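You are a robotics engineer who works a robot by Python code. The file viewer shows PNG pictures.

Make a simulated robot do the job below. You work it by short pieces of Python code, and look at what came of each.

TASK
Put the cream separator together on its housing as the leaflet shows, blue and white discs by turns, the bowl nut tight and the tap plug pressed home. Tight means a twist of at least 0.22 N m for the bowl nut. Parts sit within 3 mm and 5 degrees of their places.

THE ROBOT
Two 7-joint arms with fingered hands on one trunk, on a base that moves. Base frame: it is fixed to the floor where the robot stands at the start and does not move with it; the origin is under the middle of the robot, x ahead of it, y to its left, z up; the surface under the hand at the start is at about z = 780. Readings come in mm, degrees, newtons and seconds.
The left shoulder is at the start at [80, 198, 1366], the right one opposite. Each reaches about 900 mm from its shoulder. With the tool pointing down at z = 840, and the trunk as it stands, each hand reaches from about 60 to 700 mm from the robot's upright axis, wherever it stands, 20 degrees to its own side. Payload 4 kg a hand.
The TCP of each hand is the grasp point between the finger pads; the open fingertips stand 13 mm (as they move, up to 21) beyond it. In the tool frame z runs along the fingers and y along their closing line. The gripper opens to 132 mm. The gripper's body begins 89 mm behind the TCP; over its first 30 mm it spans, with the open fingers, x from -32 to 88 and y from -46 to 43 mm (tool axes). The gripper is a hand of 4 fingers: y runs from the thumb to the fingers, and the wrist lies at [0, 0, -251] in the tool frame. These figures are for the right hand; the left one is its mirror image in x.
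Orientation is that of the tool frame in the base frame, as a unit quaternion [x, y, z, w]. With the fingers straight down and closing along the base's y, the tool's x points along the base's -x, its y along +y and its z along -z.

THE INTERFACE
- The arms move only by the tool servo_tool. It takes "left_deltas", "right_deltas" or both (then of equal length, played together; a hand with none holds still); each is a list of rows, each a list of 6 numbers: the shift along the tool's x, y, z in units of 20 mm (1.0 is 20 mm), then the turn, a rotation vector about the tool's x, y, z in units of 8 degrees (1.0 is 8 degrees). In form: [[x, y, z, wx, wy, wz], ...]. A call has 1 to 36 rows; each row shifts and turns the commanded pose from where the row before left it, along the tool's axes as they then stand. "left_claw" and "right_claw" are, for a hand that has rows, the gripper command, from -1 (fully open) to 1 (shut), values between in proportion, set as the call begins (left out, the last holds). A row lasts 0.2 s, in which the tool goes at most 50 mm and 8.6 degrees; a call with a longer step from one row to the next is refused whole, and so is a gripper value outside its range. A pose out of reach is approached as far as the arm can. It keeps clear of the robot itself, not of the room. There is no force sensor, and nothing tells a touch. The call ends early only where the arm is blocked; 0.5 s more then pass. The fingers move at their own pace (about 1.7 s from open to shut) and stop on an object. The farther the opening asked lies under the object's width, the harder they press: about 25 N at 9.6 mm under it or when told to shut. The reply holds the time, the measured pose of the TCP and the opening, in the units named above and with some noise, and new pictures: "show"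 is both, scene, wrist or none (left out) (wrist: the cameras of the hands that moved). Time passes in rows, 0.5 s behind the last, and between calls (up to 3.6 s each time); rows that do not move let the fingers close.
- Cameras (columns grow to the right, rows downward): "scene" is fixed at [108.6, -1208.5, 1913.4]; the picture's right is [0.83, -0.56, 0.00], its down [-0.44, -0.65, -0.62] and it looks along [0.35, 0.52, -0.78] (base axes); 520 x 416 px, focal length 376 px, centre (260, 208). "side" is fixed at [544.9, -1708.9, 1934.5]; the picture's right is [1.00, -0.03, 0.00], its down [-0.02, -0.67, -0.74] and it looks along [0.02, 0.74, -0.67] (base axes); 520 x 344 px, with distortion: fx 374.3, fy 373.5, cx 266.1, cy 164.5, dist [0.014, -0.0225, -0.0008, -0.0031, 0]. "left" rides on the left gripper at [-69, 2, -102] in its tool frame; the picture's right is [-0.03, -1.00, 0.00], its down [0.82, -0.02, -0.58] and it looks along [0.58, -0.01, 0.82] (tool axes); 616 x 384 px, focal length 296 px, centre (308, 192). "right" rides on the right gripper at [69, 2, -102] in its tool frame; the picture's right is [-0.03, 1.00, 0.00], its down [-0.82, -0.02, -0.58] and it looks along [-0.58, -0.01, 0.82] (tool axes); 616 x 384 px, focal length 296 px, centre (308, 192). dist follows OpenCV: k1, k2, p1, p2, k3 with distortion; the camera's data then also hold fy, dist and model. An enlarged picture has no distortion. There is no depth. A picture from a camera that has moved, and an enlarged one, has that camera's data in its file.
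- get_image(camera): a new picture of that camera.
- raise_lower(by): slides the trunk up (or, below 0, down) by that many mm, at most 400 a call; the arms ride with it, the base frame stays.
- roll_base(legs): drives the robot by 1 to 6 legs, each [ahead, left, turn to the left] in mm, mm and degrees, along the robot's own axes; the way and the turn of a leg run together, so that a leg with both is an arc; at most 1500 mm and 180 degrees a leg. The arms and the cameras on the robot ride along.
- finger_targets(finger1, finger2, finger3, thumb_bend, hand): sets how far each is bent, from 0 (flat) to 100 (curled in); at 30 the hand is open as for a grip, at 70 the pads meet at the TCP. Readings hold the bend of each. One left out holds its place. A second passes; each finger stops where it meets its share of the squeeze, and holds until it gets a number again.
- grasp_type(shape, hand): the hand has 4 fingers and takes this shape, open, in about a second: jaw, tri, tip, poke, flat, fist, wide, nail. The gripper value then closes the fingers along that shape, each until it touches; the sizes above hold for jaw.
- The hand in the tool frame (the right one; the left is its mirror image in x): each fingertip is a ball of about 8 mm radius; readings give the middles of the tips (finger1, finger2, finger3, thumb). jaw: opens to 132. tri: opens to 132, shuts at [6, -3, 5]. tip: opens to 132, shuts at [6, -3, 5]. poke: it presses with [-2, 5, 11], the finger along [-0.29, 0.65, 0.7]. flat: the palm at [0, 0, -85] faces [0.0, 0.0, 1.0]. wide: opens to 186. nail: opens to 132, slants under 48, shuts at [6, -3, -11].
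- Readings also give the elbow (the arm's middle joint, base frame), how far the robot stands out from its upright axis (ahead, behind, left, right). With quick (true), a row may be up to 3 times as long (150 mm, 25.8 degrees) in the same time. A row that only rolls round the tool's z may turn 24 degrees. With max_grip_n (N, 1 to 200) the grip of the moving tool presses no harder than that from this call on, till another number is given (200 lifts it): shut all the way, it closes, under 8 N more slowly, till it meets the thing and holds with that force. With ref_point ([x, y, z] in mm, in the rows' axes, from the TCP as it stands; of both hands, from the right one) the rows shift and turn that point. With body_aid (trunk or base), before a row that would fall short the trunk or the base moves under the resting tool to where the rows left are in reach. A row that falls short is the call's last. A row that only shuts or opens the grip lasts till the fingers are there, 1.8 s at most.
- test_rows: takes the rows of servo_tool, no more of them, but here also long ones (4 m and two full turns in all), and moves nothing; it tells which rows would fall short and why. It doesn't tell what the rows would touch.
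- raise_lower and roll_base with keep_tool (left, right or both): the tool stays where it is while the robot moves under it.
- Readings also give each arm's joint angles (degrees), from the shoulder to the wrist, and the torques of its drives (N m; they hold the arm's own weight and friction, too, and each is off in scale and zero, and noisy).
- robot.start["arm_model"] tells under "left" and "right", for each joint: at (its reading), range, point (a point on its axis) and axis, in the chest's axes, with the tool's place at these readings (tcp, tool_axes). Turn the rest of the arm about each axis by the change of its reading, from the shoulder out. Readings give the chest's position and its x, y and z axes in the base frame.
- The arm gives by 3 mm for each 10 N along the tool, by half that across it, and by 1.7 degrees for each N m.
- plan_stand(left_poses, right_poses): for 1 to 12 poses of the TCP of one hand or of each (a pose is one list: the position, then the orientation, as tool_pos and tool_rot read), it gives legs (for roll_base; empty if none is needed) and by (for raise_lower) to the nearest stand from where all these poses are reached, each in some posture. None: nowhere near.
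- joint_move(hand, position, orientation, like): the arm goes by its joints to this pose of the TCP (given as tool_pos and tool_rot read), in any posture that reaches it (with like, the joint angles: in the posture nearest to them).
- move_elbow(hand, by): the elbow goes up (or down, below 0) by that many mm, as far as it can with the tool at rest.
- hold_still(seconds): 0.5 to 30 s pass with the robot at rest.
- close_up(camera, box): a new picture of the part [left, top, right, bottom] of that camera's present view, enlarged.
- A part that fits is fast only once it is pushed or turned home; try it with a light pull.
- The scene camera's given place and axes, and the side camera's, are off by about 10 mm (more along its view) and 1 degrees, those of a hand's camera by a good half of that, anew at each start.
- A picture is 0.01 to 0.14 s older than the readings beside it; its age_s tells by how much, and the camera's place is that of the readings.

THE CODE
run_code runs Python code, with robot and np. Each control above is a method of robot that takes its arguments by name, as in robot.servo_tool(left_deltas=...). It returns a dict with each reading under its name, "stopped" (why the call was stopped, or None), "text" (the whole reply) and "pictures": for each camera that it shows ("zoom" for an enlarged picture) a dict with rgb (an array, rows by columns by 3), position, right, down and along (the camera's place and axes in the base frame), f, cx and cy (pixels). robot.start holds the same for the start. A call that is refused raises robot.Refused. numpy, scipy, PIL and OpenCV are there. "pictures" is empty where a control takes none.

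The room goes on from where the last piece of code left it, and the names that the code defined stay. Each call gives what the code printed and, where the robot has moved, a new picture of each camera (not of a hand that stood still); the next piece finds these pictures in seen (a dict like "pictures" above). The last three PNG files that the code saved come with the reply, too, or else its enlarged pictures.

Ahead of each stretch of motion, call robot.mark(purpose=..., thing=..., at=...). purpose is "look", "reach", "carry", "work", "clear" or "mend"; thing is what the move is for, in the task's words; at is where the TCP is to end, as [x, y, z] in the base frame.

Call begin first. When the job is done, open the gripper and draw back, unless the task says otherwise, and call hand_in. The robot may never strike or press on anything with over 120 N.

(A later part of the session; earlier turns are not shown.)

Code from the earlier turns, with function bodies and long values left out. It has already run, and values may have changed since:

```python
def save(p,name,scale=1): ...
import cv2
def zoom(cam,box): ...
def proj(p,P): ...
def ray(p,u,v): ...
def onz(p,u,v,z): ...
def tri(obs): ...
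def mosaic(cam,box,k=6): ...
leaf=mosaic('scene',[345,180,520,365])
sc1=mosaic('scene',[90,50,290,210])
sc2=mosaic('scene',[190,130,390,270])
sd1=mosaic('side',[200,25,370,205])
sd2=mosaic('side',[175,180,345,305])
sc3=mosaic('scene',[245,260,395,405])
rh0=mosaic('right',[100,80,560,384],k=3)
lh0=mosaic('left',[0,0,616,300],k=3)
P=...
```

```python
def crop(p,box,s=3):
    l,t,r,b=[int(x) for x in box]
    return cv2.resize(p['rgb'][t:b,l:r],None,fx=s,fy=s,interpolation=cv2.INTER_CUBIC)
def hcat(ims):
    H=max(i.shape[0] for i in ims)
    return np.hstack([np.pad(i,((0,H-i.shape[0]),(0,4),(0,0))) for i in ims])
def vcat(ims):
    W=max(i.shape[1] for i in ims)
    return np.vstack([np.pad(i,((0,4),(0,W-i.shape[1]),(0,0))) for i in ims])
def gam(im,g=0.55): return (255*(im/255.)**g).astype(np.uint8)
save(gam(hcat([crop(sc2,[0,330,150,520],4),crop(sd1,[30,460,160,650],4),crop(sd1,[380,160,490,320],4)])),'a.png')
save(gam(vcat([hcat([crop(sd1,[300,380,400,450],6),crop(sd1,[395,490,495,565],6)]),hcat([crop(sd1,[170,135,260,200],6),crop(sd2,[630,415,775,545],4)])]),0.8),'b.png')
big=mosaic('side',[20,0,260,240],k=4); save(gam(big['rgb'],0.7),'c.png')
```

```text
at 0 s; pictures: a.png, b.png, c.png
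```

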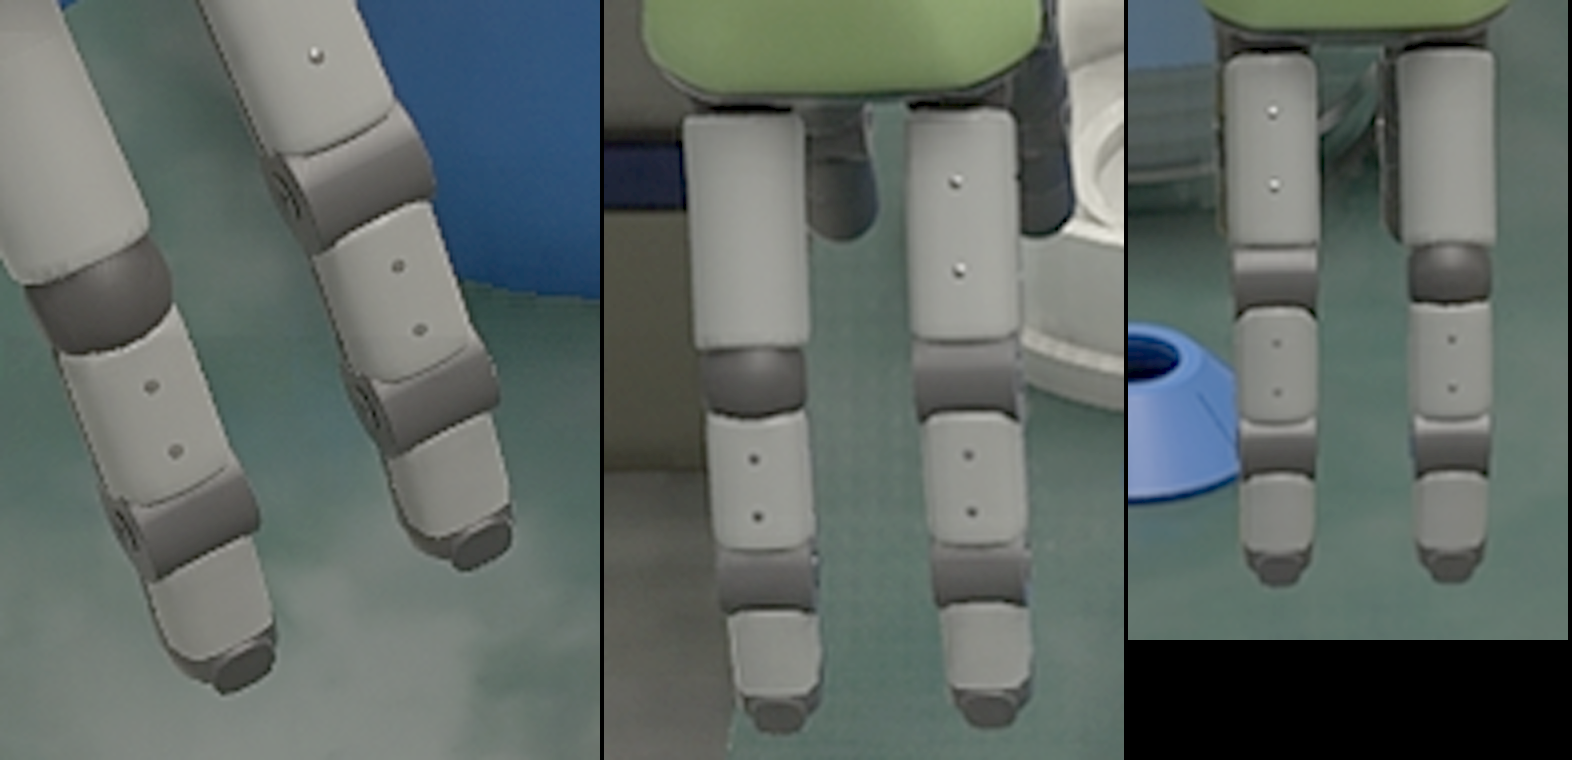

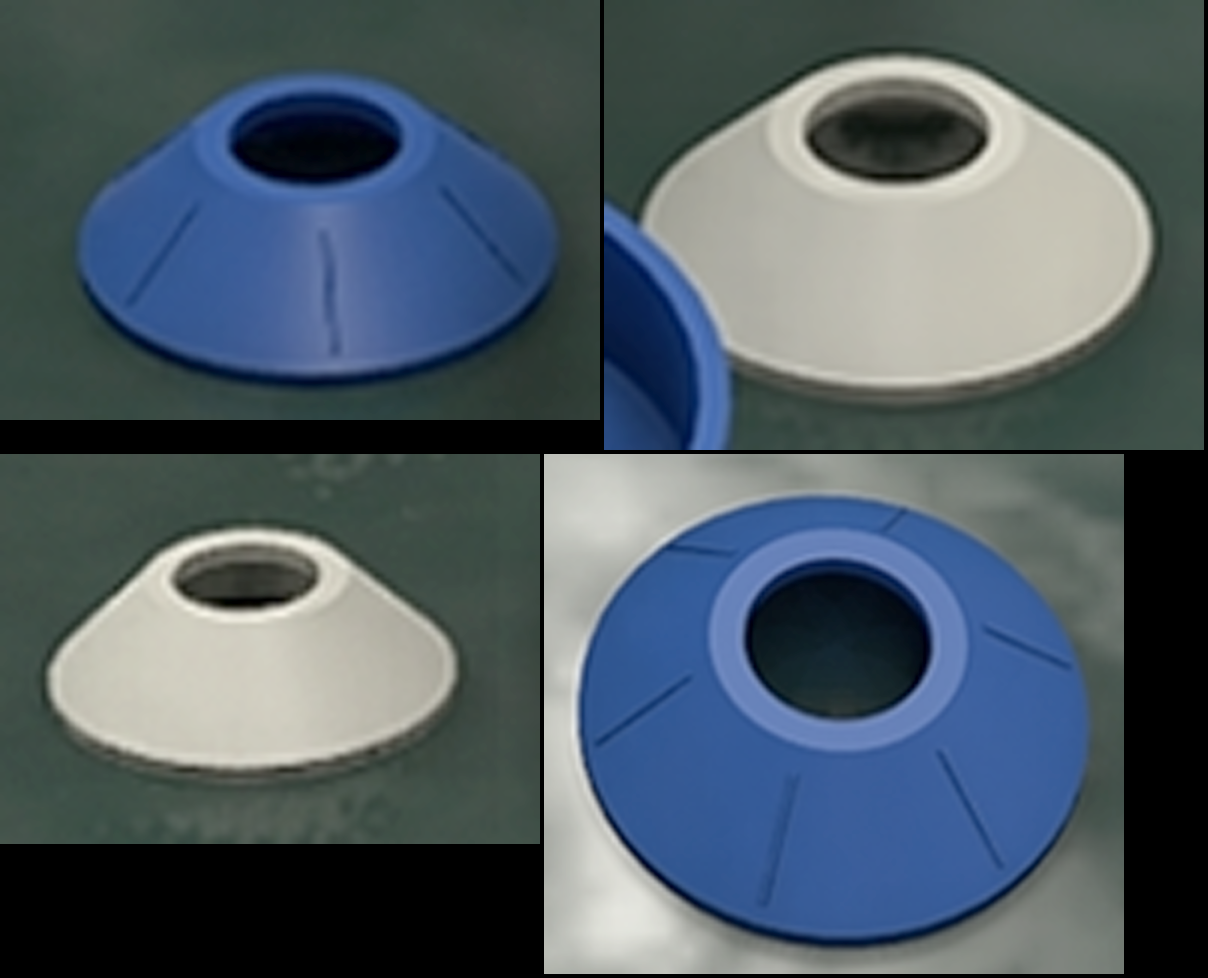

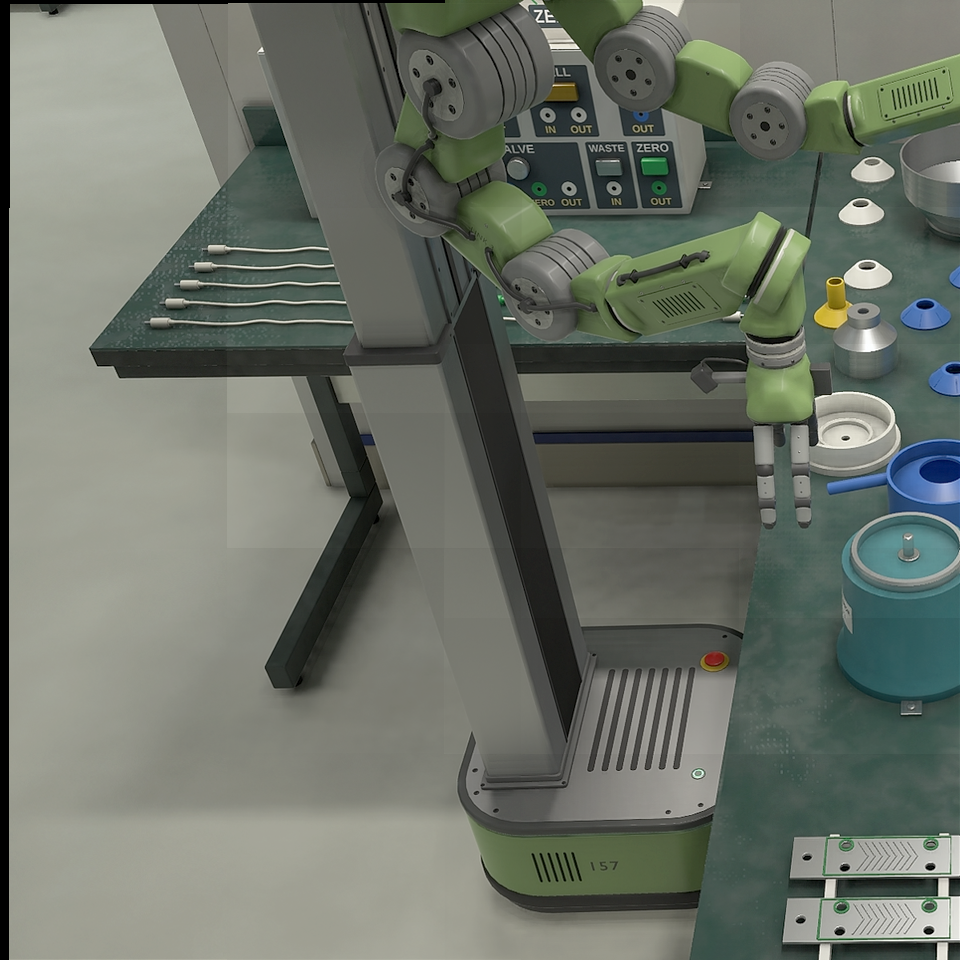

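```python
from scipy.spatial.transform import Rotation as Ro
from scipy.optimize import least_squares
from scipy import ndimage as ndi
for p in (sc1,sc2,sc3,leaf): p['cam']='scene'
for p in (sd1,sd2,big): p['cam']='side'
rh0['cam']='right'; lh0['cam']='left'
CAL={c:np.zeros(6) for c in ('scene','side','left','right')}
def cal(p,c=None):
    c=CAL[p['cam']] if c is None else c
    R=np.stack([p['right'],p['down'],p['along']],1)
    U,_,Vt=np.linalg.svd(R); R=U@Vt
    R2=R@Ro.from_rotvec(np.radians(c[:3])).as_matrix()
    q=dict(p); q['position']=p['position']+R@c[3:]; q['right'],q['down'],q['along']=R2.T
    return q
def blob(p,u,v,r=14):
    g=p['rgb'].astype(float).mean(2); u=int(u);v=int(v)
    w=g[v-r:v+r+1,u-r:u+r+1]; th=(w.min()+np.percentile(w,85))/2
    lab,n=ndi.label(w<th); k=lab[r,r]
    if k==0: return (u+.5,v+.5)
    m=ndi.binary_fill_holes(lab==k); yy,xx=np.nonzero(m); return (xx.mean()+u-r+.5,yy.mean()+v-r+.5)
PT={k:list(v) for k,v in P.items()}
PT['w1'].append((lh0,1380,184)); PT['hood'].append((lh0,637,790)); PT['fch'].append((lh0,1137,703))
PT['b3']=[(sd1,352,403),(lh0,789,409)]
PT['tabL']=[(rh0,713,308)]
del PT['tabL']
holes=[((109,249),(280,205)),((348,103),(523,203)),((190,364),(271,299)),((434,208),(524,297)),((278,488),(260,401)),((526,321),(524,399)),((371,621),(249,512)),((625,442),(524,509)),((473,766),(236,633)),((732,572),(524,630))]
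for i,(a,b) in enumerate(holes): PT['hR%d'%i]=[(sc3,*blob(sc3,*a,16)),(sd2,*blob(sd2,*b,14))]
holes=[((689,350),(540,328)),((840,275),(697,315)),((744,391),(555,367)),((896,314),(715,354)),((801,435),(571,410)),((954,354),(735,396)),((861,480),(588,454)),((1014,395),(757,440))]
for i,(a,b) in enumerate(holes): PT['hL%d'%i]=[(sc1,*blob(sc1,*a,8)),(sd1,*blob(sd1,*b,7))]
PT['ytip']=[(sc2,371,253),(sd1,522,646),(rh0,901,624)]
PT['float']=[(sc2,1019,528),(rh0,147,833)]
nails=[('right',18,[(sc2,61.2,496.2),(sd1,73.5,638.5)]),('right',-18,[(sc2,120.7,465.7),(sd1,126.7,637.2)]),('left',18,[(sd1,417.7,302),(sc1,672,383)]),('left',-18,[(sd1,460.7,301.5),(sc1,718,366)])]
names=list(PT)
cams=['scene','side','left','right']
sig={'scene':[.7]*3+[8,8,14],'side':[.7]*3+[8,8,14],'left':[.4]*3+[4]*3,'right':[.4]*3+[4]*3}
def f(x):
    C={c:x[6*i:6*i+6] for i,c in enumerate(cams)}
    res=[C[c]/sig[c] for c in cams]
    cc={id(p):cal(p,C[p['cam']]) for p in (sc1,sc2,sc3,sd1,sd2,rh0,lh0)}
    X=x[26:].reshape(-1,3)
    for n,Xi in zip(names,X):
        for p,u,v in PT[n]: res.append((proj(cc[id(p)],Xi)[0]-[u,v])/1.0)
    for h,xx,o in nails:
        Q=np.array(robot.start[h+'_tool_pos'])+Ro.from_quat(robot.start[h+'_tool_rot']).apply([xx,-74-x[24],5+x[25]])
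        for p,u,v in o: res.append((proj(cc[id(p)],Q)[0]-[u,v])/1.5)
    res.append([(x[24]-6)/2,(x[25]-5)/2])
    d=dict(zip(names,X))
    zz=np.array([d[n][2] for n in names if n[:2] in('hR','hL')]); res.append((zz-zz.mean())/0.5)
    zz=np.array([d[n][2] for n in ('w1','b_far','b_a','b_b','w_a','b3')]); res.append((zz-zz.mean())/0.5)
    return np.concatenate(res)
x0=np.concatenate([np.zeros(24),[6,5],np.concatenate([tri(PT[n])[0] for n in names])])
s=least_squares(f,x0,loss='soft_l1')
for i,c in enumerate(cams): CAL[c]=s.x[6*i:6*i+6]; print(c,np.round(CAL[c],2).tolist())
print(s.x[24:26],np.sqrt(np.mean(s.fun**2)))
POS=dict(zip(names,s.x[26:].reshape(-1,3)))
for n in names: print(n,POS[n],[np.round(proj(cal(p),POS[n])[0]-[u,v],1).tolist() for p,u,v in PT[n]])
```

```text
scene [1.43, -0.58, 1.29, -8.84, 6.75, -0.4]
side [-0.52, 0.19, 0.56, -7.91, 1.35, 1.7]
left [-0.36, 0.03, 0.3, 0.09, 5.96, 5.34]
right [0.18, -0.22, -0.22, 1.48, 1.01, 6.41]
[6.3 3.8] 0.4107225262870684
spindle_top [ 497.2 -441.8  948.3] [[0.4, 0.4], [-0.4, -0.4], [0.1, 0.0]]
base_top [ 738.5 -634.4  889.7] [[-0.0, 0.2], [0.1, -0.2]]
red_top [ 754.6 -439.7  816.8] [[-0.7, 0.2], [1.0, -0.3], [-0.3, -0.1]]
ring [ 896.3 -561.2  794.6] [[0.5, -0.7], [-0.4, -0.1], [-0.2, -0.6]]
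yel_hole [ 841.  -274.5  799.3] [[-0.6, -0.4], [0.3, 0.5], [-0.2, 0.1]]
blue_hole [ 534.6 -212.3  870.1] [[0.0, -0.3], [-0.2, 0.3]]
w1 [634.6 -57.3 803.6] [[-0.1, 0.4], [0.3, -0.3], [-0.0, 0.0]]
b_far [ 650.5 -962.7  803.5] [[0.2, -0.3], [-0.3, 0.1]]
nut [ 320.7 -975.2  795.6] [[-0.0, 0.2], [0.1, -0.1]]
b_a [593.  422.4 803.5] [[0.0, -0.1], [-0.1, 0.0]]
b_b [516.9 307.2 803.6] [[-0.4, 0.1], [0.6, 0.4]]
w_a [427.1 433.7 803.6] [[-0.2, -0.0], [0.3, 0.3]]
dist [384.7 317.8 839. ] [[0.0, -0.1], [-0.0, 0.1]]
hood [430.4 183.2 865. ] [[0.5, 0.1], [-1.5, -0.8], [-0.0, -0.2]]
fch [407.6 -23.1 791. ] [[-0.2, 0.2], [0.7, 0.1], [-0.0, 0.2]]
tabR [ 495.  -537.8  787.4] [[-0.1, 0.3], [0.2, -0.3]]
b3 [557.5 125.2 803.4] [[0.3, -0.4], [0.1, 0.1]]
hR0 [ 392.9 -753.7  796.3] [[0.2, 0.2], [-0.1, -0.5]]
hR1 [ 551.6 -757.9  796.4] [[-0.1, -0.1], [0.0, 0.2]]
hR2 [ 390.7 -830.   796.3] [[0.2, -0.1], [-0.2, -0.1]]
hR3 [ 549.3 -834.4  796.4] [[-0.1, -0.1], [0.0, 0.2]]
hR4 [ 388.4 -906.4  796.4] [[0.0, 0.0], [-0.0, -0.0]]
hR5 [ 547.1 -910.9  796.4] [[-0.1, -0.1], [0.0, 0.2]]
hR6 [ 386.1 -982.7  796.4] [[-0.0, -0.0], [0.0, 0.0]]
hR7 [ 544.9 -987.3  796.4] [[-0.1, -0.0], [0.0, 0.1]]
hR8 [  383.9 -1059.1   796.4] [[-0.0, 0.0], [0.0, -0.0]]
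hR9 [  542.6 -1063.6   796.4] [[-0.1, 0.0], [0.1, 0.1]]
hL0 [747.2 266.2 796.4] [[0.0, 0.1], [-0.0, -0.1]]
hL1 [905.  283.9 796.4] [[-0.1, 0.1], [0.1, -0.1]]
hL2 [755.7 190.  796.4] [[0.0, -0.1], [-0.1, 0.1]]
hL3 [913.6 207.8 796.4] [[0.2, -0.1], [-0.2, -0.1]]
hL4 [763.9 113.7 796.4] [[-0.1, 0.0], [0.1, 0.1]]
hL5 [921.4 131.4 796.4] [[0.1, -0.2], [-0.1, 0.2]]
hL6 [771.9  37.3 796.4] [[0.1, -0.2], [-0.2, 0.2]]
hL7 [929.6  55.  796.4] [[0.1, -0.0], [-0.1, -0.0]]
ytip [ 688.6 -243.8  795.4] [[0.5, -0.2], [-0.5, 0.2], [0.1, -0.1]]
float [ 874.9 -688.4  805.4] [[-0.1, 0.8], [0.3, 0.6]]
at 0 s; pictures: none, as the robot has not moved
```

```python
def grads(p,s=1.0):
    key='_g%.1f'%s
    if key not in p:
        im=np.sqrt(p['rgb'].astype(np.float32)/255)*255
        im=cv2.GaussianBlur(im,(0,0),s)
        p[key]=(cv2.Sobel(im,cv2.CV_32F,1,0,ksize=3)/8,cv2.Sobel(im,cv2.CV_32F,0,1,ksize=3)/8)
    return p[key]
def samp(im,uv):
    sh=uv.shape[:-1]; q=(uv.reshape(-1,2)-.5).astype(np.float32)
    n=len(q); W=2048; pad=(-n)%W
    q=np.vstack([q,np.zeros((pad,2),np.float32)]).reshape(-1,W,2)
    o=cv2.remap(im,q[...,0],q[...,1],cv2.INTER_LINEAR,borderMode=cv2.BORDER_CONSTANT)
    return o.reshape(-1,im.shape[2])[:n].reshape(*sh,im.shape[2])
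def circ(c,r,th,ax=None):
    e=np.stack([np.cos(th),np.sin(th),0*th],-1)
    if ax is not None: e=e@ax.T
    return np.array(c,float)+r*e
def energy(views,xy,rs,zs,n=120,cap=6):
    th=np.linspace(0,2*np.pi,n,endpoint=False)
    E=np.zeros((len(zs),len(rs)))
    for p in views:
        q=cal(p); gx,gy=grads(p)
        Z,R,T=np.meshgrid(zs,rs,th,indexing='ij')
        def pr(T): return proj(q,np.stack([xy[0]+R*np.cos(T),xy[1]+R*np.sin(T),Z],-1).reshape(-1,3)).reshape(*Z.shape,2)
        uv=pr(T); t=pr(T+1e-3)-uv; t/=np.linalg.norm(t,axis=-1,keepdims=True)+1e-9
        GX=samp(gx,uv);GY=samp(gy,uv)
        gn=np.linalg.norm(GX*t[...,1:2]-GY*t[...,0:1],axis=-1); gt=np.linalg.norm(GX*t[...,0:1]+GY*t[...,1:2],axis=-1)
        g=np.maximum(gn-3*gt,0)
        E+=(g/(g+cap)).mean(-1)
    return E/len(views)
def peaks(views,xy,rmax,z0,z1,k=12,st=.4):
    rs=np.arange(2,rmax,st); zs=np.arange(z0,z1,st)
    E=energy(views,xy,rs,zs,n=72)
    m=(E==ndi.maximum_filter(E,5)); ii=np.argwhere(m); ii=ii[np.argsort(-E[m])][:k]
    return [(round(rs[j],1),round(zs[i],1),round(E[i,j],2)) for i,j in ii]
def overlay(p,circles,pad=25,s=None,col=(255,0,255),size=600):
    q=cal(p); th=np.linspace(0,2*np.pi,90)
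    uvs=[proj(q,circ(c[:3],c[3],th,c[4] if len(c)>4 else None)) for c in circles]; a=np.vstack(uvs)
    l,t=np.maximum(a.min(0)-pad,0).astype(int); r,b=np.minimum(a.max(0)+pad,p['rgb'].shape[1::-1]).astype(int)
    s=s or size/max(r-l,b-t)
    im=cv2.resize(gam(p['rgb'][t:b,l:r],.75),None,fx=s,fy=s,interpolation=cv2.INTER_CUBIC)
    for uv in uvs:
        for u,v in uv: cv2.circle(im,(int(((u-l)*s-.5)*16),int(((v-t)*s-.5)*16)),14,col,-1,cv2.LINE_AA,4)
    return im
def pp(n,l): print(n,[tuple(float(x) for x in t) for t in l])
pp('housing',peaks([sc2,sd1,rh0],POS['spindle_top'],95,900,955,14))
pp('base',peaks([sc2,sd1],POS['base_top'],55,775,895,12))
pp('w1',peaks([sc2,sd1,lh0],POS['w1'],45,775,810,6,.25))
pp('bfar',peaks([sc3,sd2],POS['b_far'],45,775,810,6,.25))
pp('b3',peaks([sd1,lh0],POS['b3'],45,775,810,6,.25))
pp('red',peaks([sc2,sd1],POS['red_top'],45,775,825,6,.25))
pp('ring',peaks([sc2,sd1,rh0],POS['ring'],55,780,805,6,.25))
pp('dist',peaks([sc1,sd1],POS['dist'],45,775,845,8,.3))
pp('hood',peaks([lh0,sd1],POS['hood'],55,775,875,10))
pp('nut',peaks([sc3,sd2],POS['nut'],25,775,805,6,.2))
pp('blue',peaks([sc1,sd1,rh0],POS['blue_hole'],80,775,890,10))
pp('yel',peaks([sc2,sd1,rh0],POS['yel_hole'],80,775,840,10))
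pp('fch',peaks([sc1,sd1,lh0],POS['fch'],80,775,840,12))
pp('float',peaks([sc2,rh0],POS['float'],40,775,815,6,.3))
```

```text
housing [(55.6, 934.0, 0.83), (61.2, 934.0, 0.8), (72.4, 920.8, 0.64), (12.0, 924.0, 0.57), (63.2, 931.2, 0.55), (57.6, 936.8, 0.53), (59.2, 931.2, 0.5), (61.2, 928.0, 0.46), (69.2, 926.0, 0.44), (4.8, 948.4, 0.43), (6.0, 947.6, 0.41), (53.6, 922.8, 0.39), (65.2, 923.6, 0.38), (55.2, 921.2, 0.37)]
base [(45.6, 790.6, 0.81), (6.0, 889.4, 0.8), (38.0, 795.4, 0.61), (39.2, 798.2, 0.6), (40.4, 791.8, 0.59), (40.4, 795.8, 0.58), (43.2, 795.0, 0.56), (48.4, 786.2, 0.43), (47.2, 784.2, 0.38), (9.2, 795.8, 0.35), (9.2, 853.0, 0.34), (2.4, 878.6, 0.3)]
w1 [(13.2, 802.5, 0.84), (37.8, 785.0, 0.68), (18.5, 802.2, 0.46), (18.8, 804.5, 0.45), (16.2, 799.8, 0.39), (9.5, 809.8, 0.24)]
bfar [(13.8, 802.5, 0.84), (37.8, 784.0, 0.72), (18.8, 802.8, 0.61), (16.0, 797.5, 0.51), (16.2, 807.5, 0.47), (21.2, 807.8, 0.26)]
b3 [(13.2, 803.0, 0.82), (37.8, 785.0, 0.65), (18.8, 805.0, 0.57), (16.5, 800.2, 0.35), (15.5, 798.2, 0.33), (34.8, 777.5, 0.25)]
red [(13.8, 816.2, 0.89), (15.2, 814.5, 0.71), (16.2, 816.2, 0.71), (37.8, 784.5, 0.69), (38.8, 783.0, 0.66), (16.8, 802.2, 0.44)]
ring [(40.2, 797.0, 0.7), (45.8, 797.0, 0.68), (40.5, 795.5, 0.66), (43.0, 799.5, 0.56), (42.8, 793.0, 0.53), (35.8, 802.0, 0.33)]
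dist [(9.2, 838.6, 0.88), (12.5, 838.0, 0.6), (36.2, 782.2, 0.52), (13.1, 799.0, 0.46), (2.0, 844.9, 0.25), (2.0, 832.6, 0.23), (17.0, 802.0, 0.23), (2.0, 834.4, 0.22)]
hood [(23.2, 865.4, 0.73), (8.0, 865.0, 0.73), (45.6, 827.0, 0.51), (22.8, 849.0, 0.28), (5.2, 867.8, 0.25), (18.4, 869.4, 0.24), (4.0, 866.6, 0.23), (16.4, 859.4, 0.23), (32.0, 858.6, 0.22), (2.8, 861.4, 0.22)]
nut [(8.2, 795.6, 0.87), (15.8, 795.4, 0.8), (17.2, 783.0, 0.3), (19.0, 780.8, 0.27), (14.4, 786.6, 0.26), (18.0, 779.8, 0.26)]
blue [(26.4, 867.8, 0.61), (26.8, 869.4, 0.6), (65.6, 865.8, 0.52), (62.8, 867.8, 0.49), (54.4, 854.2, 0.33), (52.0, 855.4, 0.32), (61.2, 848.2, 0.24), (65.2, 844.6, 0.22), (46.8, 883.8, 0.18), (51.6, 879.8, 0.18)]
yel [(67.6, 822.2, 0.84), (26.4, 800.2, 0.83), (25.2, 798.2, 0.75), (62.8, 822.2, 0.71), (65.6, 824.6, 0.62), (73.6, 791.8, 0.48), (67.2, 791.0, 0.45), (66.0, 788.2, 0.44), (73.6, 782.2, 0.44), (68.4, 786.2, 0.39)]
fch [(5.6, 790.6, 0.74), (67.2, 821.4, 0.55), (36.8, 799.0, 0.51), (32.0, 797.4, 0.5), (32.8, 795.8, 0.49), (73.6, 791.0, 0.45), (62.4, 821.0, 0.43), (30.4, 792.2, 0.41), (73.6, 781.4, 0.39), (65.6, 788.2, 0.38), (65.2, 818.2, 0.38), (68.0, 791.0, 0.35)]
float [(30.2, 801.7, 0.54), (28.4, 803.8, 0.43), (4.1, 804.4, 0.31), (29.6, 784.0, 0.26), (6.2, 804.1, 0.25), (3.8, 807.1, 0.25)]
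at 0 s; pictures: none, as the robot has not moved
```

```python
for i in range(3):
    r=robot.get_image(camera='right'); p=r['pictures']['right']; print(list(r.keys()),p['position'],np.round(p['along'],4).tolist())
print(r['text'])
bg=mosaic('scene',[0,0,260,416],k=3); bg['cam']='scene'; save(gam(bg['rgb'],.55),'a.png')
q=cal(big)
print('table2 corner',onz(q,92,347,782),onz(q,740,345,782),'table1 edge',onz(q,760,540,782),onz(q,695,950,782),'foot',onz(q,275,668,50),onz(q,375,500,50))
print('base',onz(q,482,783,290),onz(q,566,785,290),onz(q,596,655,290))
q=cal(sd1)
for n,uv in dict(w3=(211,155),w4=(229,92)).items(): POS[n]=onz(q,*uv,803); print(n,POS[n])
for n,uv in dict(plugtip=(540,250),plughead=(664,238)).items(): print(n,onz(q,*uv,790))
tk=mosaic('side',[235,22,322,80]); tk['cam']='side'
save(hcat([cv2.resize(gam(tk['rgb'],.7),None,fx=2,fy=2,interpolation=cv2.INTER_CUBIC),gam(crop(sc1,[200,20,480,300],2),.6)]),'b.png')
sdall=mosaic('side',[0,0,520,344],k=2); sdall['cam']='side'; save(gam(sdall['rgb'],.6),'c.png')
```

```text
['stopped', 'text', 'taken', 'pictures'] [ 302.3 -374.9 1086.8] [0.5755, -0.0147, -0.8176]
['stopped', 'text', 'taken', 'pictures'] [ 302.3 -374.9 1086.8] [0.5755, -0.0147, -0.8176]
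['stopped', 'text', 'taken', 'pictures'] [ 302.3 -374.9 1086.8] [0.5755, -0.0147, -0.8176]
taken
table2 corner [-712.9  276.5  782. ] [243.3 238.8 782. ] table1 edge [ 306.8 -228.5  782. ] [ 291.5 -850.   782. ] foot [-709.6  367.5   50. ] [-660.8  885.1   50. ]
base [-162.9 -165.2  290. ] [ -36.9 -174.5  290. ] [-36.4 112.1 290. ]
w3 [412.3 648.  803. ]
w4 [429.4 809.2 803. ]
plugtip [761.5 438.1 790. ]
plughead [894.7 458.1 790. ]
at 0 s; pictures: a.png, b.png, c.png
```

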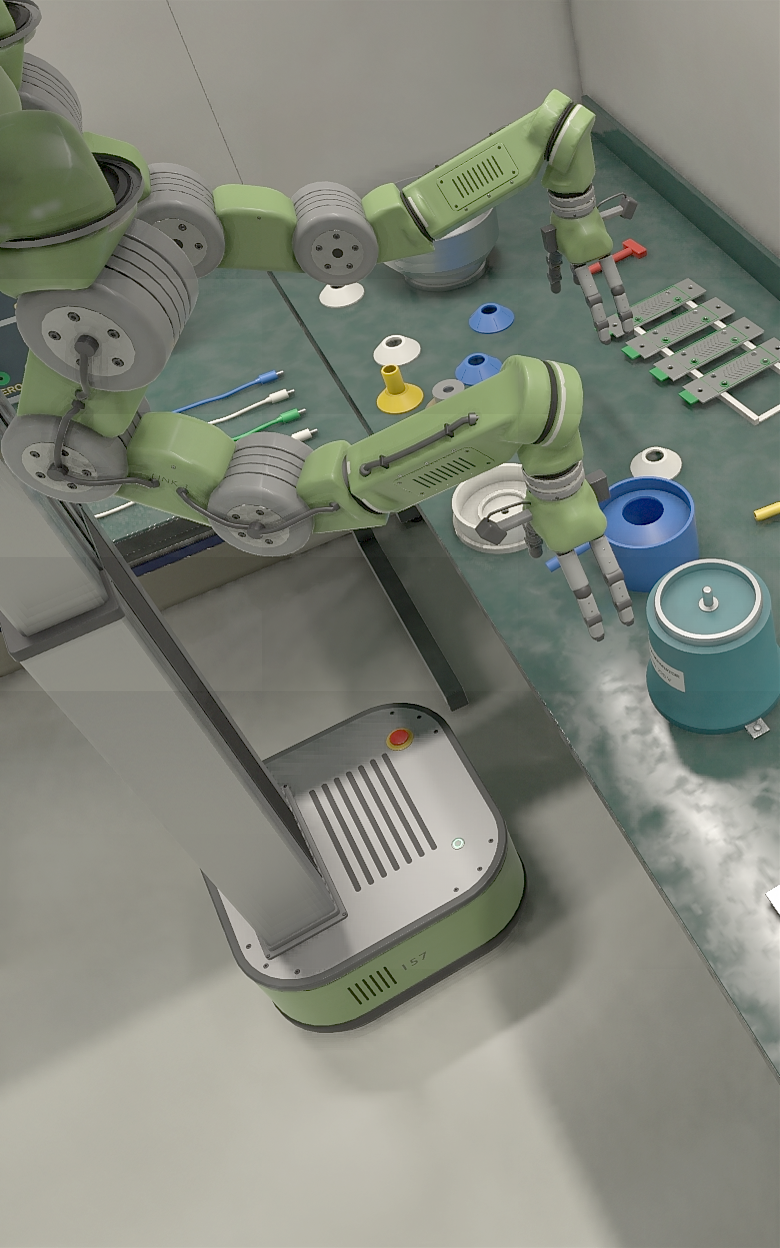

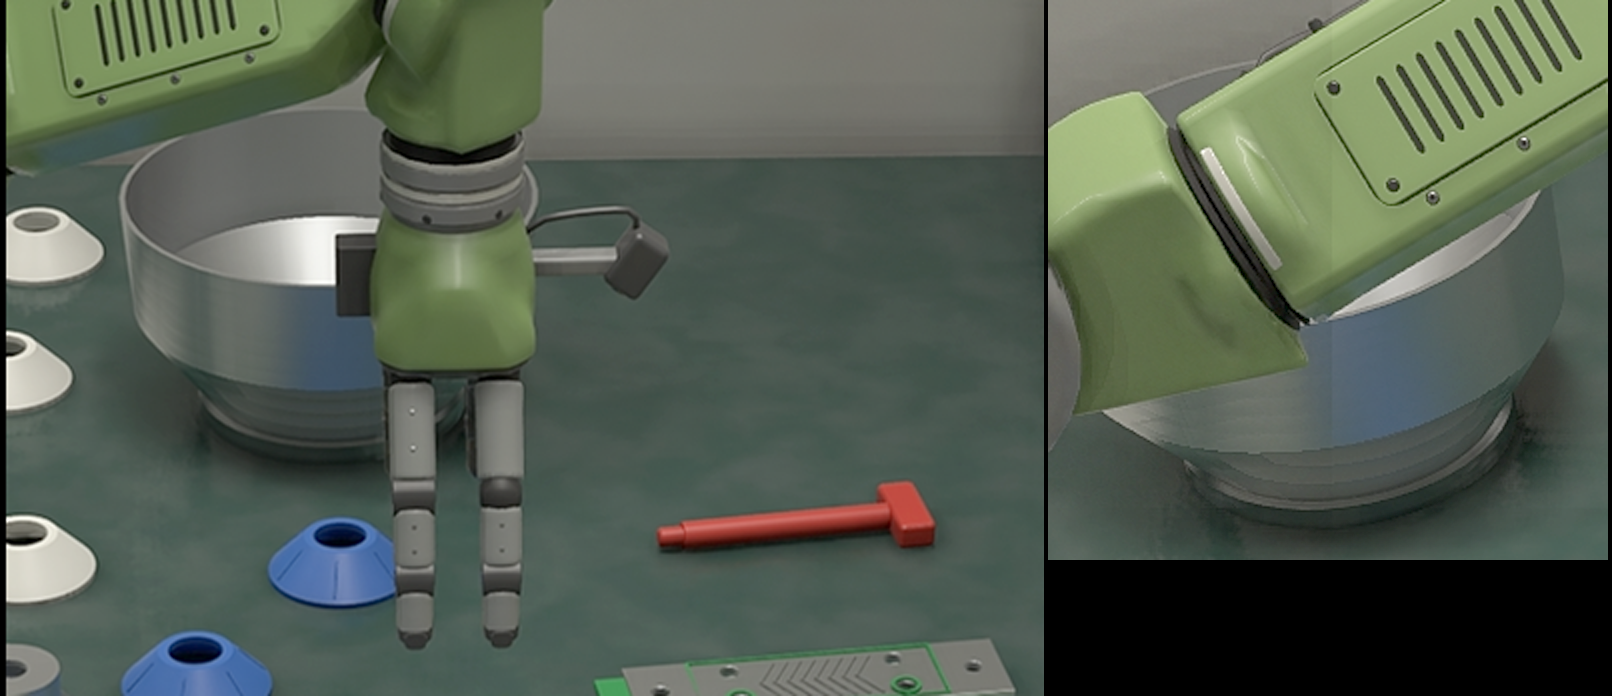

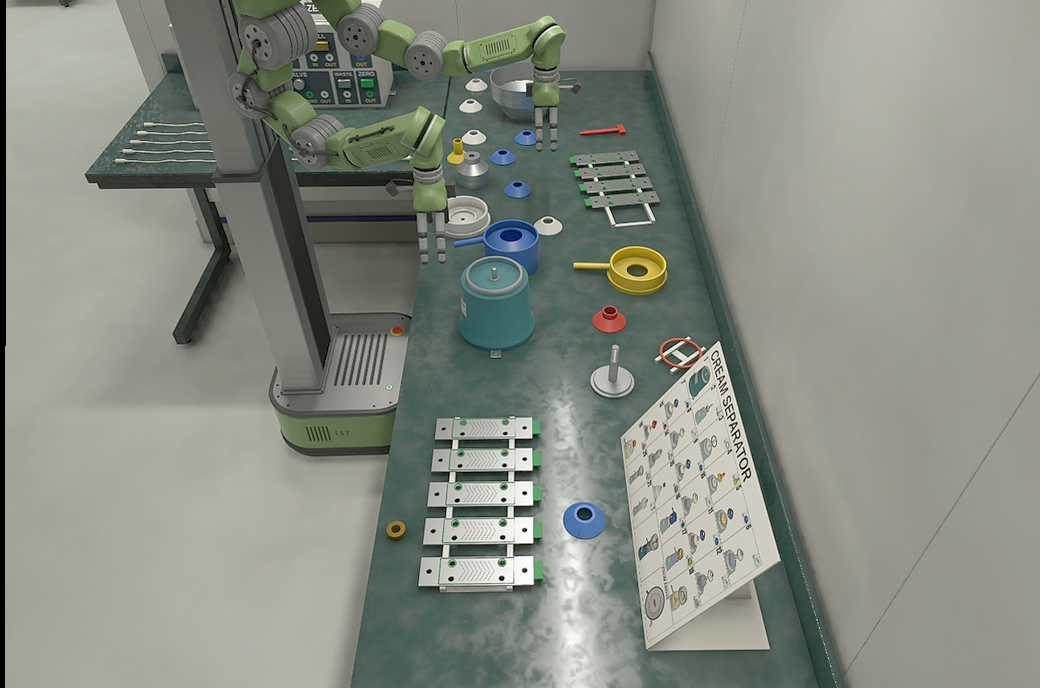

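```python
q=cal(leaf); q2=cal(sdall)
LF={}
LF['TL']=tri([(q,328,53),(cal(sd1),957,874)])[0]
LF['BL']=tri([(q,26,461),(cal(sd2),812,234)])[0]
LF['BR']=tri([(q,608,1072),(q2,646,648)])[0]
print(LF)
print('back ledge',onz(cal(sd1),800,250,782),onz(cal(sd1),920,740,782),onz(cal(sc2),900,240,782),'foot',onz(cal(bg),458,700,50))
AM=robot.start['arm_model']
def FK(h,qd):
    m=AM[h]; T=np.eye(4); pts=[]
    for i in range(7):
        a=np.array(m['axis'][i]); a/=np.linalg.norm(a); p=np.array(m['point'][i])
        pts.append(T[:3,:3]@p+T[:3,3])
        R=Ro.from_rotvec(a*np.radians(qd[i]-m['at'][i])).as_matrix(); M=np.eye(4); M[:3,:3]=R; M[:3,3]=p-R@p; T=T@M
    return T[:3,:3]@np.array(m['tcp'])+T[:3,3], T[:3,:3]@np.array(m['tool_axes']).T, np.array(pts)
def Rdown(psi): return Ro.from_euler('z',psi,degrees=True).as_matrix()@np.diag([-1.,1,-1])
def planar(h,pos,R,stand):
    bx,by,hd,cz=stand; Rb=Ro.from_euler('z',hd,degrees=True).as_matrix()
    w=Rb.T@(np.array(pos)-251*R[:,2]-[bx,by,cz])-[79.3,198 if h=='left' else -198,0]
    az=np.degrees(np.arctan2(w[1],w[0])); rho=np.hypot(w[0],w[1]); tz=Rb.T@R[:,2]
    S=np.arange(10,200,1.); a3=np.radians(S-6.6)
    ex=rho-307.3*np.sin(a3); ez=w[2]+307.3*np.cos(a3); d=np.hypot(ex,ez)
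    c=(d*d-168**2-171.7**2)/(2*168*171.7); ok=abs(c)<1; g=np.arccos(np.clip(c,-1,1))
    a1=np.arctan2(ex,-ez)-np.arctan2(171.7*np.sin(g),168+171.7*np.cos(g))
    j2=np.degrees(a1); j3=np.degrees(g)-12.3; j4=S-j2-j3
    fa=np.stack([np.sin(np.radians(S))*np.cos(np.radians(az)),np.sin(np.radians(S))*np.sin(np.radians(az)),-np.cos(np.radians(S))],1)
    bend=np.degrees(np.arccos(fa@tz))
    m=np.min([j2+66,124-j2,j3+26,95-j3,j4-2,147-j4,118-bend,0*S+107-abs(az)],0); m[~ok]=-99
    i=np.argmax(m); return m[i],az,j2[i],j3[i],j4[i],bend[i],cz+ez[i]
H=np.array([497.2,-441.8])
tg={'right':dict(base=(738,-634,865),ring=(896,-561,810),hlo=(*H,950),hhi=(*H,1125),red=(755,-440,820),bfar=(650,-963,800),nut=(321,-975,800),flo=(875,-688,810),yel=(841,-274,820)),
'left':dict(hlo=(*H,950),hhi=(*H,1125),dist=(385,318,830),b3=(557,125,800),b_b=(517,307,800),b_a=(593,422,800),w_a=(427,434,800),w1=(635,-57,800),hood=(430,183,860))}
best=[]
for bx in range(150,300,20):
  for by in range(-400,-100,20):
    for hd in (-20,-10,0,10):
      for cz in (1266,1316,1366,1416):
        ms=[planar(h,p,Rdown(0),(bx,by,hd,cz))[0] for h in tg for p in tg[h].values()]
        best.append((sum(m<0 for m in ms),-min([m for m in ms if m>=0]),bx,by,hd,cz))
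best.sort(); print(best[:8])
for st in [best[0][2:],(250,-280,0,1366),(250,-280,0,1266)]:
    print(st)
    for h in tg: print(h,{n:int(planar(h,p,Rdown(0),st)[0]) for n,p in tg[h].items()})
```

```text
{'TL': array([ 887.8, -788. , 1044.8]), 'BL': array([ 738.3, -783. ,  785.6]), 'BR': array([  725.3, -1198.7,   789.3])}
back ledge [1037.2  440.4  782. ] [ 996.5 -361.1  782. ] [1006.4 -439.9  782. ] foot [291.9 314.2  50. ]
[(np.int64(2), np.float64(-4.70015860761189), 290, -280, 0, 1366), (np.int64(3), np.float64(-7.0), 270, -260, 0, 1316), (np.int64(3), np.float64(-6.883887429628231), 290, -260, 0, 1316), (np.int64(3), np.float64(-6.1242250126817765), 250, -280, 0, 1316), (np.int64(3), np.float64(-6.0), 270, -280, 0, 1316), (np.int64(3), np.float64(-5.573114800241953), 290, -280, 0, 1316), (np.int64(3), np.float64(-5.0879466165823), 250, -300, 0, 1316), (np.int64(3), np.float64(-5.0), 270, -300, 0, 1316)]
(290, -280, 0, 1366)
right {'base': 24, 'ring': 34, 'hlo': 4, 'hhi': -17, 'red': 29, 'bfar': 23, 'nut': 11, 'flo': 31, 'yel': 32}
left {'hlo': 12, 'hhi': -8, 'dist': 19, 'b3': 27, 'b_b': 33, 'b_a': 28, 'w_a': 23, 'w1': 26, 'hood': 19}
(250, -280, 0, 1366)
right {'base': 26, 'ring': -99, 'hlo': 5, 'hhi': -15, 'red': 31, 'bfar': -99, 'nut': 16, 'flo': -99, 'yel': 32}
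left {'hlo': 12, 'hhi': -7, 'dist': 24, 'b3': 29, 'b_b': 33, 'b_a': -99, 'w_a': 27, 'w1': 29, 'hood': 20}
(250, -280, 0, 1266)
right {'base': 13, 'ring': 26, 'hlo': -7, 'hhi': -28, 'red': 18, 'bfar': 28, 'nut': 16, 'flo': 27, 'yel': 24}
left {'hlo': 0, 'hhi': -15, 'dist': 15, 'b3': 16, 'b_b': 21, 'b_a': 27, 'w_a': 25, 'w1': 16, 'hood': 8}
at 0 s; pictures: none, as the robot has not moved
```

```python
for dz in range(-400,201,50):
    ms=[(rho,planar('left',(79.3+rho,198,1366+dz-251),Rdown(0),(0,0,0,1366))[0]) for rho in range(40,660,10)]
    ok=[r for r,m in ms if m>0]; ok3=[r for r,m in ms if m>4]
    print('dz',dz,'TCPz@1366',1366+dz-251,(min(ok),max(ok)) if ok else None,(min(ok3),max(ok3)) if ok3 else None)
def delta(p0,R0,p1,R1):
    return list(R0.T@(np.array(p1)-p0)/20)+list(np.degrees(Ro.from_matrix(R0.T@R1).as_rotvec())/8)
p0=np.array(robot.start['right_tool_pos'])
r=robot.test_rows(right_deltas=[delta(p0,Rdown(0),(372,-378,z),Rdown(0)) for z in (1020,)]+[[0,0,-1,0,0,0]]*8); print(r['text'])
```

```text
dz -400 TCPz@1366 715 (40, 500) (40, 500)
dz -350 TCPz@1366 765 (40, 540) (40, 540)
dz -300 TCPz@1366 815 (40, 570) (40, 570)
dz -250 TCPz@1366 865 (40, 590) (50, 590)
dz -200 TCPz@1366 915 (60, 610) (80, 610)
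dz -150 TCPz@1366 965 (80, 620) (220, 620)
dz -100 TCPz@1366 1015 (240, 630) (400, 630)
dz -50 TCPz@1366 1065 (420, 640) (460, 640)
dz 0 TCPz@1366 1115 (460, 640) (490, 640)
dz 50 TCPz@1366 1165 (490, 640) (570, 640)
dz 100 TCPz@1366 1215 (560, 630) (600, 630)
dz 150 TCPz@1366 1265 (590, 620) (620, 620)
dz 200 TCPz@1366 1315 (600, 610) (610, 610)
right hand would fall short: row 2, 3, 4, 5, 6, 7, 8, 9 (row 2: joint 3, 6 at its end (1 is at the shoulder); short by 8.0 mm and 0.0 degrees; no clear posture reaches the last pose from here; it does with the base -141.0 mm ahead and 141.0 to the left; with body_aid the robot looks for a place from which the rows are in reach)
right fingertips at the last pose, as now bent (base frame): [[352.0, -303.0, 1175.0], [388.0, -303.0, 1175.0], [388.0, -451.0, 1175.0], [352.0, -451.0, 1175.0]]
at 0 s; pictures: scene, side
```

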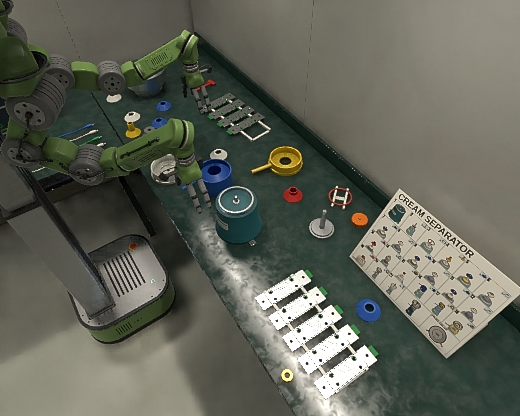

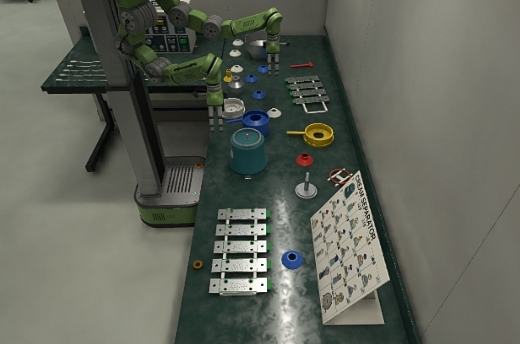

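```python
from scipy.spatial.transform import Slerp
LOG=[]; ST={'last':robot.start}
def mount0(h):
    s=1 if h=='right' else -1
    r=np.array([-0.0255,0.9997*s,0.0]); a=np.array([-0.5772*s,-0.0142,0.8165]); r-=a*(r@a); r/=np.linalg.norm(r); a/=np.linalg.norm(a)
    return np.array([69.*s,2,-102]),np.stack([r,np.cross(a,r),a],1)
MOUNT={h:mount0(h) for h in ('left','right')}
def camR(p):
    R=np.stack([p['right'],p['down'],p['along']],1); U,_,Vt=np.linalg.svd(R); return U@Vt
def tool_from(p,h):
    t,M=MOUNT[h]; R=camR(p)@M.T; return p['position']-R@t,R
def pose(h):
    p=robot.get_image(camera=h)['pictures'][h]; return tool_from(p,h)
def ypr(R):
    z=R[:,2]; return np.degrees(np.arctan2(-R[1,0],-R[0,0])),np.degrees(np.arcsin(z[0])),np.degrees(np.arcsin(z[1]))
def plan(p0,R0,wps,blend=35,wmax=8.0):
    # wps: (pos,R,speed mm per row[,blend]); corners rounded, eased at both ends
    Ps=[np.array(p0,float)]+[np.array(w[0],float) for w in wps]; Rs=[R0]+[w[1] for w in wps]; n=len(wps)
    sl=Slerp(np.arange(n+1),Ro.from_matrix(np.array(Rs)))
    u=np.linspace(0,n,400*n+1); Pd=np.stack([np.interp(u,np.arange(n+1),[p[k] for p in Ps]) for k in range(3)],1)
    for i in range(1,n):
        b=wps[i-1][3] if len(wps[i-1])>3 else blend
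        l0=np.linalg.norm(Ps[i]-Ps[i-1]); l1=np.linalg.norm(Ps[i+1]-Ps[i])
        if min(l0,l1)<1e-3 or b<=0: continue
        f0=min(.5,b/l0); f1=min(.5,b/l1)
        A=Ps[i]+(Ps[i-1]-Ps[i])*f0; B=Ps[i]+(Ps[i+1]-Ps[i])*f1
        m=(u>=i-f0)&(u<=i+f1); t=np.where(u[m]<i,.5+.5*(u[m]-i)/f0,.5+.5*(u[m]-i)/f1)[:,None]
        Pd[m]=(1-t)**2*A+2*t*(1-t)*Ps[i]+t*t*B
    Rd=sl(u); ds=np.linalg.norm(np.diff(Pd,axis=0),axis=1); da=np.degrees((Rd[:-1].inv()*Rd[1:]).magnitude())
    v=np.array([w[2] for w in wps],float)[np.minimum(u[:-1].astype(int),n-1)]
    L=np.maximum(ds,da*47/wmax)+1e-9; vm=np.minimum(47,np.where(ds>1e-9,v*L/np.maximum(ds,1e-9),47))
    acc=22.; vm[0]=min(vm[0],8); vm[-1]=min(vm[-1],6)
    for i in range(1,len(vm)): vm[i]=min(vm[i],np.sqrt(vm[i-1]**2+2*acc*L[i]))
    for i in range(len(vm)-2,-1,-1): vm[i]=min(vm[i],np.sqrt(vm[i+1]**2+2*acc*L[i]))
    T=np.concatenate([[0],np.cumsum(L/vm)]); N=max(1,int(np.ceil(T[-1]))); uu=np.interp(np.linspace(0,T[-1],N+1),T,u)
    PP=np.stack([np.interp(uu,u,Pd[:,k]) for k in range(3)],1); RR=sl(np.clip(uu,0,n)).as_matrix()
    return [[float(x) for x in delta(PP[i],RR[i],PP[i+1],RR[i+1])] for i in range(N)]
def report(r,hands):
    ST['last']=r
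    if r.get('stopped'): print('STOPPED',r['stopped'])
    extra=[l for l in r['text'].split('\n') if 'short' in l or 'block' in l or 'bump' in l]
    if extra: print(extra)
    for h in hands:
        p,R=pose(h); LOG.append((h,p,R,np.array(r[h+'_tool_pos']),np.array(r[h+'_tool_rot'])))
        print(h,'t',r['t'],'pos',p,'yaw/tx/ty',np.round(ypr(R),2).tolist(),'read',r[h+'_tool_pos'],'gap',r[h+'_finger_gap'],'q',[int(round(x)) for x in r[h+'_joint angles']],'cz',r['chest position'][2])
def rows_for(left=None,right=None,**k):
    rows={}
    for h,w in (('left',left),('right',right)):
        if w is not None: rows[h]=plan(*pose(h),w,**k)
    N=max(len(v) for v in rows.values())
    return {h+'_deltas':v+[[0.]*6]*(N-len(v)) for h,v in rows.items()},N
def test(left=None,right=None,**k):
    rows,N=rows_for(left,right,**k)
    if N>36:
        for key,v in rows.items():
            h=key[:-7]; p,R=np.zeros(3),np.eye(3); ps=[(p,R)]
            for d in v:
                p=p+R@np.array(d[:3])*20; R=R@Ro.from_rotvec(np.radians(np.array(d[3:])*8)).as_matrix(); ps.append((p,R))
            ii=np.round(np.linspace(0,N,37)).astype(int); rows[key]=[[float(x) for x in delta(*ps[a],*ps[b])] for a,b in zip(ii[:-1],ii[1:])]
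    t=robot.test_rows(**rows)['text']; t='; '.join(l for l in t.split('\n') if 'fingertips at' not in l); print(N,'rows:',t); return 'would fall short' not in t
def go(left=None,right=None,blend=35,wmax=8.0,pad=0,**kw):
    rows,N=rows_for(left,right,blend=blend,wmax=wmax)
    rows={k:v+[[0.]*6]*pad for k,v in rows.items()}; N+=pad
    for a in range(0,N,36):
        r=robot.servo_tool(**{k:v[a:a+36] for k,v in rows.items()},**kw)
        if r['stopped'] or 'short' in r['text']: break
    report(r,[k[:-7] for k in rows]); return r
def claw(gap,full=132.): return float(np.clip(1-2*gap/full,-1,1))
print(pose('left')[0],ypr(pose('left')[1]),pose('right')[0],ypr(pose('right')[1]))
print('column foot corners',tri([(cal(big),566,785),(cal(bg),344,914)]),tri([(cal(big),482,783),(cal(bg),270,955)]),tri([(cal(big),596,655),(cal(bg),288,787)]))
print('sleeve',tri([(cal(big),440,363),(cal(bg),112,597)]))
test(left=[((480,260,985),Rdown(75),45),((300,380,980),Rdown(150),45)],right=[((458,-164,987),Rdown(0),40)])
```

```text
[630.9  80.1 987.8] (np.float64(-0.017205071869960408), np.float64(-0.11838038976632309), np.float64(0.023468640483071037)) [ 371.1 -377.   984.7] (np.float64(-0.047186403672023716), np.float64(-0.1147648496891422), np.float64(0.00026948077041412714))
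column foot corners (array([ -53.4, -130.8,  243.1]), [np.float64(0.16836193197368576), np.float64(0.1683619319737717)]) (array([-168.6, -152.1,  276.3]), [np.float64(0.19321114983825624), np.float64(0.19321114983814472)]) (array([-45.7, 137.7, 265.6]), [np.float64(1.3755559847090764), np.float64(1.3755559847091792)])
sleeve (array([-70.1, -84.2, 965.9]), [np.float64(8.93525086922066), np.float64(8.93525086922079)])
21 rows: left hand would fall short: row 19, 20, 21 (row 19: the arm would meet the robot's body; short by 16.0 mm and 6.0 degrees; the last pose is in reach with the trunk moved by 50.0 mm; with body_aid the robot looks for a place from which the rows are in reach)
at 0 s; pictures: scene, side
```

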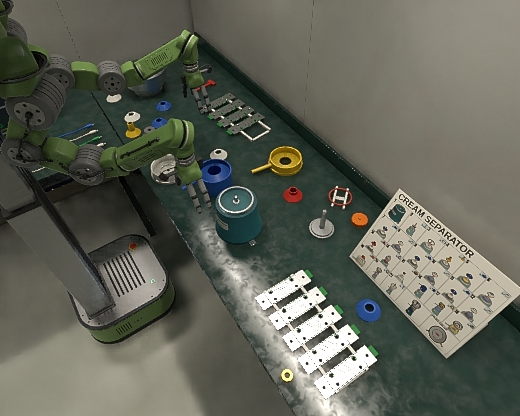

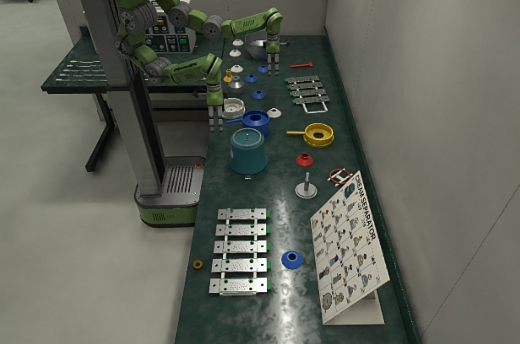

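```python
Lw=[((440,290,985),Rdown(110),45)]; Rw=[((458,-164,987),Rdown(0),30)]
if test(left=Lw,right=Rw):
    robot.mark(purpose='reach',thing='bowl base',at=[738,-634,987])
    r=go(left=Lw,right=Rw)
    r=robot.roll_base(legs=[[280,-470,0]]); report(r,['left','right']); print(r['text'])
```

```text
16 rows: every row is in reach
left t 4.3 pos [439.2 292.1 982.9] yaw/tx/ty [110.1, 0.11, -0.26] read [438.1, 290.7, 983.6] gap 132.0 q [15, -18, 58, 79, 105, 165, -70] cz 1387.8
right t 4.3 pos [ 458.3 -164.1  988.2] yaw/tx/ty [-0.0, -0.11, -0.01] read [456.5, -163.4, 988.4] gap 131.9 q [-5, -22, 70, 67, 115, 154, 30] cz 1387.8
left t 7.7 pos [ 719.4 -175.6  984.1] yaw/tx/ty [109.69, 0.22, -0.37] read [718.5, -175.2, 984.5] gap 132.0 q [15, -18, 58, 79, 105, 165, -70] cz 1386.9
right t 7.7 pos [ 736.6 -631.   990. ] yaw/tx/ty [-0.28, 0.09, -0.12] read [736.8, -629.6, 989.5] gap 131.9 q [-5, -22, 70, 67, 115, 154, 30] cz 1386.9
t: 7.7
left_tool_pos: [718.5, -175.2, 984.5]
left_tool_rot: [0.818, -0.576, 0.003, 0.002]
left_finger_gap: 132.0
left_shape: jaw
left_bend: [30.0, 30.0, 30.0, 30.0]
left_fingertips: [[-17.9, 74.4, 4.8], [17.6, 73.8, 4.7], [18.1, -73.6, 4.8], [-18.3, -73.8, 5.1]]
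left_joint angles: [14.9, -18.3, 57.9, 78.9, 105.0, 165.1, -69.9]
left_joint torques: [-0.5, 6.66, 8.24, 8.27, -0.09, -0.02, 0.21]
left_elbow: [441.8, -246.8, 1121.9]
right_tool_pos: [736.8, -629.6, 989.5]
right_tool_rot: [0.003, 1.0, -0.001, 0.0]
right_finger_gap: 131.9
right_shape: jaw
right_bend: [30.0, 30.0, 30.0, 30.0]
right_fingertips: [[17.9, 74.1, 5.0], [-17.7, 74.6, 4.9], [-17.9, -73.7, 5.2], [17.6, -73.5, 4.3]]
right_joint angles: [-5.1, -22.3, 70.0, 67.2, 115.1, 153.6, 30.2]
right_joint torques: [-0.53, 8.98, 12.09, 6.77, 0.2, 0.07, 0.14]
right_elbow: [444.6, -656.1, 1145.8]
trunk travel left (down, up): [-797.0, 43.0]
robot x, y, heading: [281.6, -467.0, -0.4]
stands out: [524.0, 275.0, 385.0, 275.0]
chest position: [282.1, -463.8, 1386.9]
chest axes: [[1.0, -0.0051, -0.0006], [0.0051, 1.0, -0.0023], [0.0006, 0.0023, 1.0]]
at 8 s; pictures: scene, right, left, side
```

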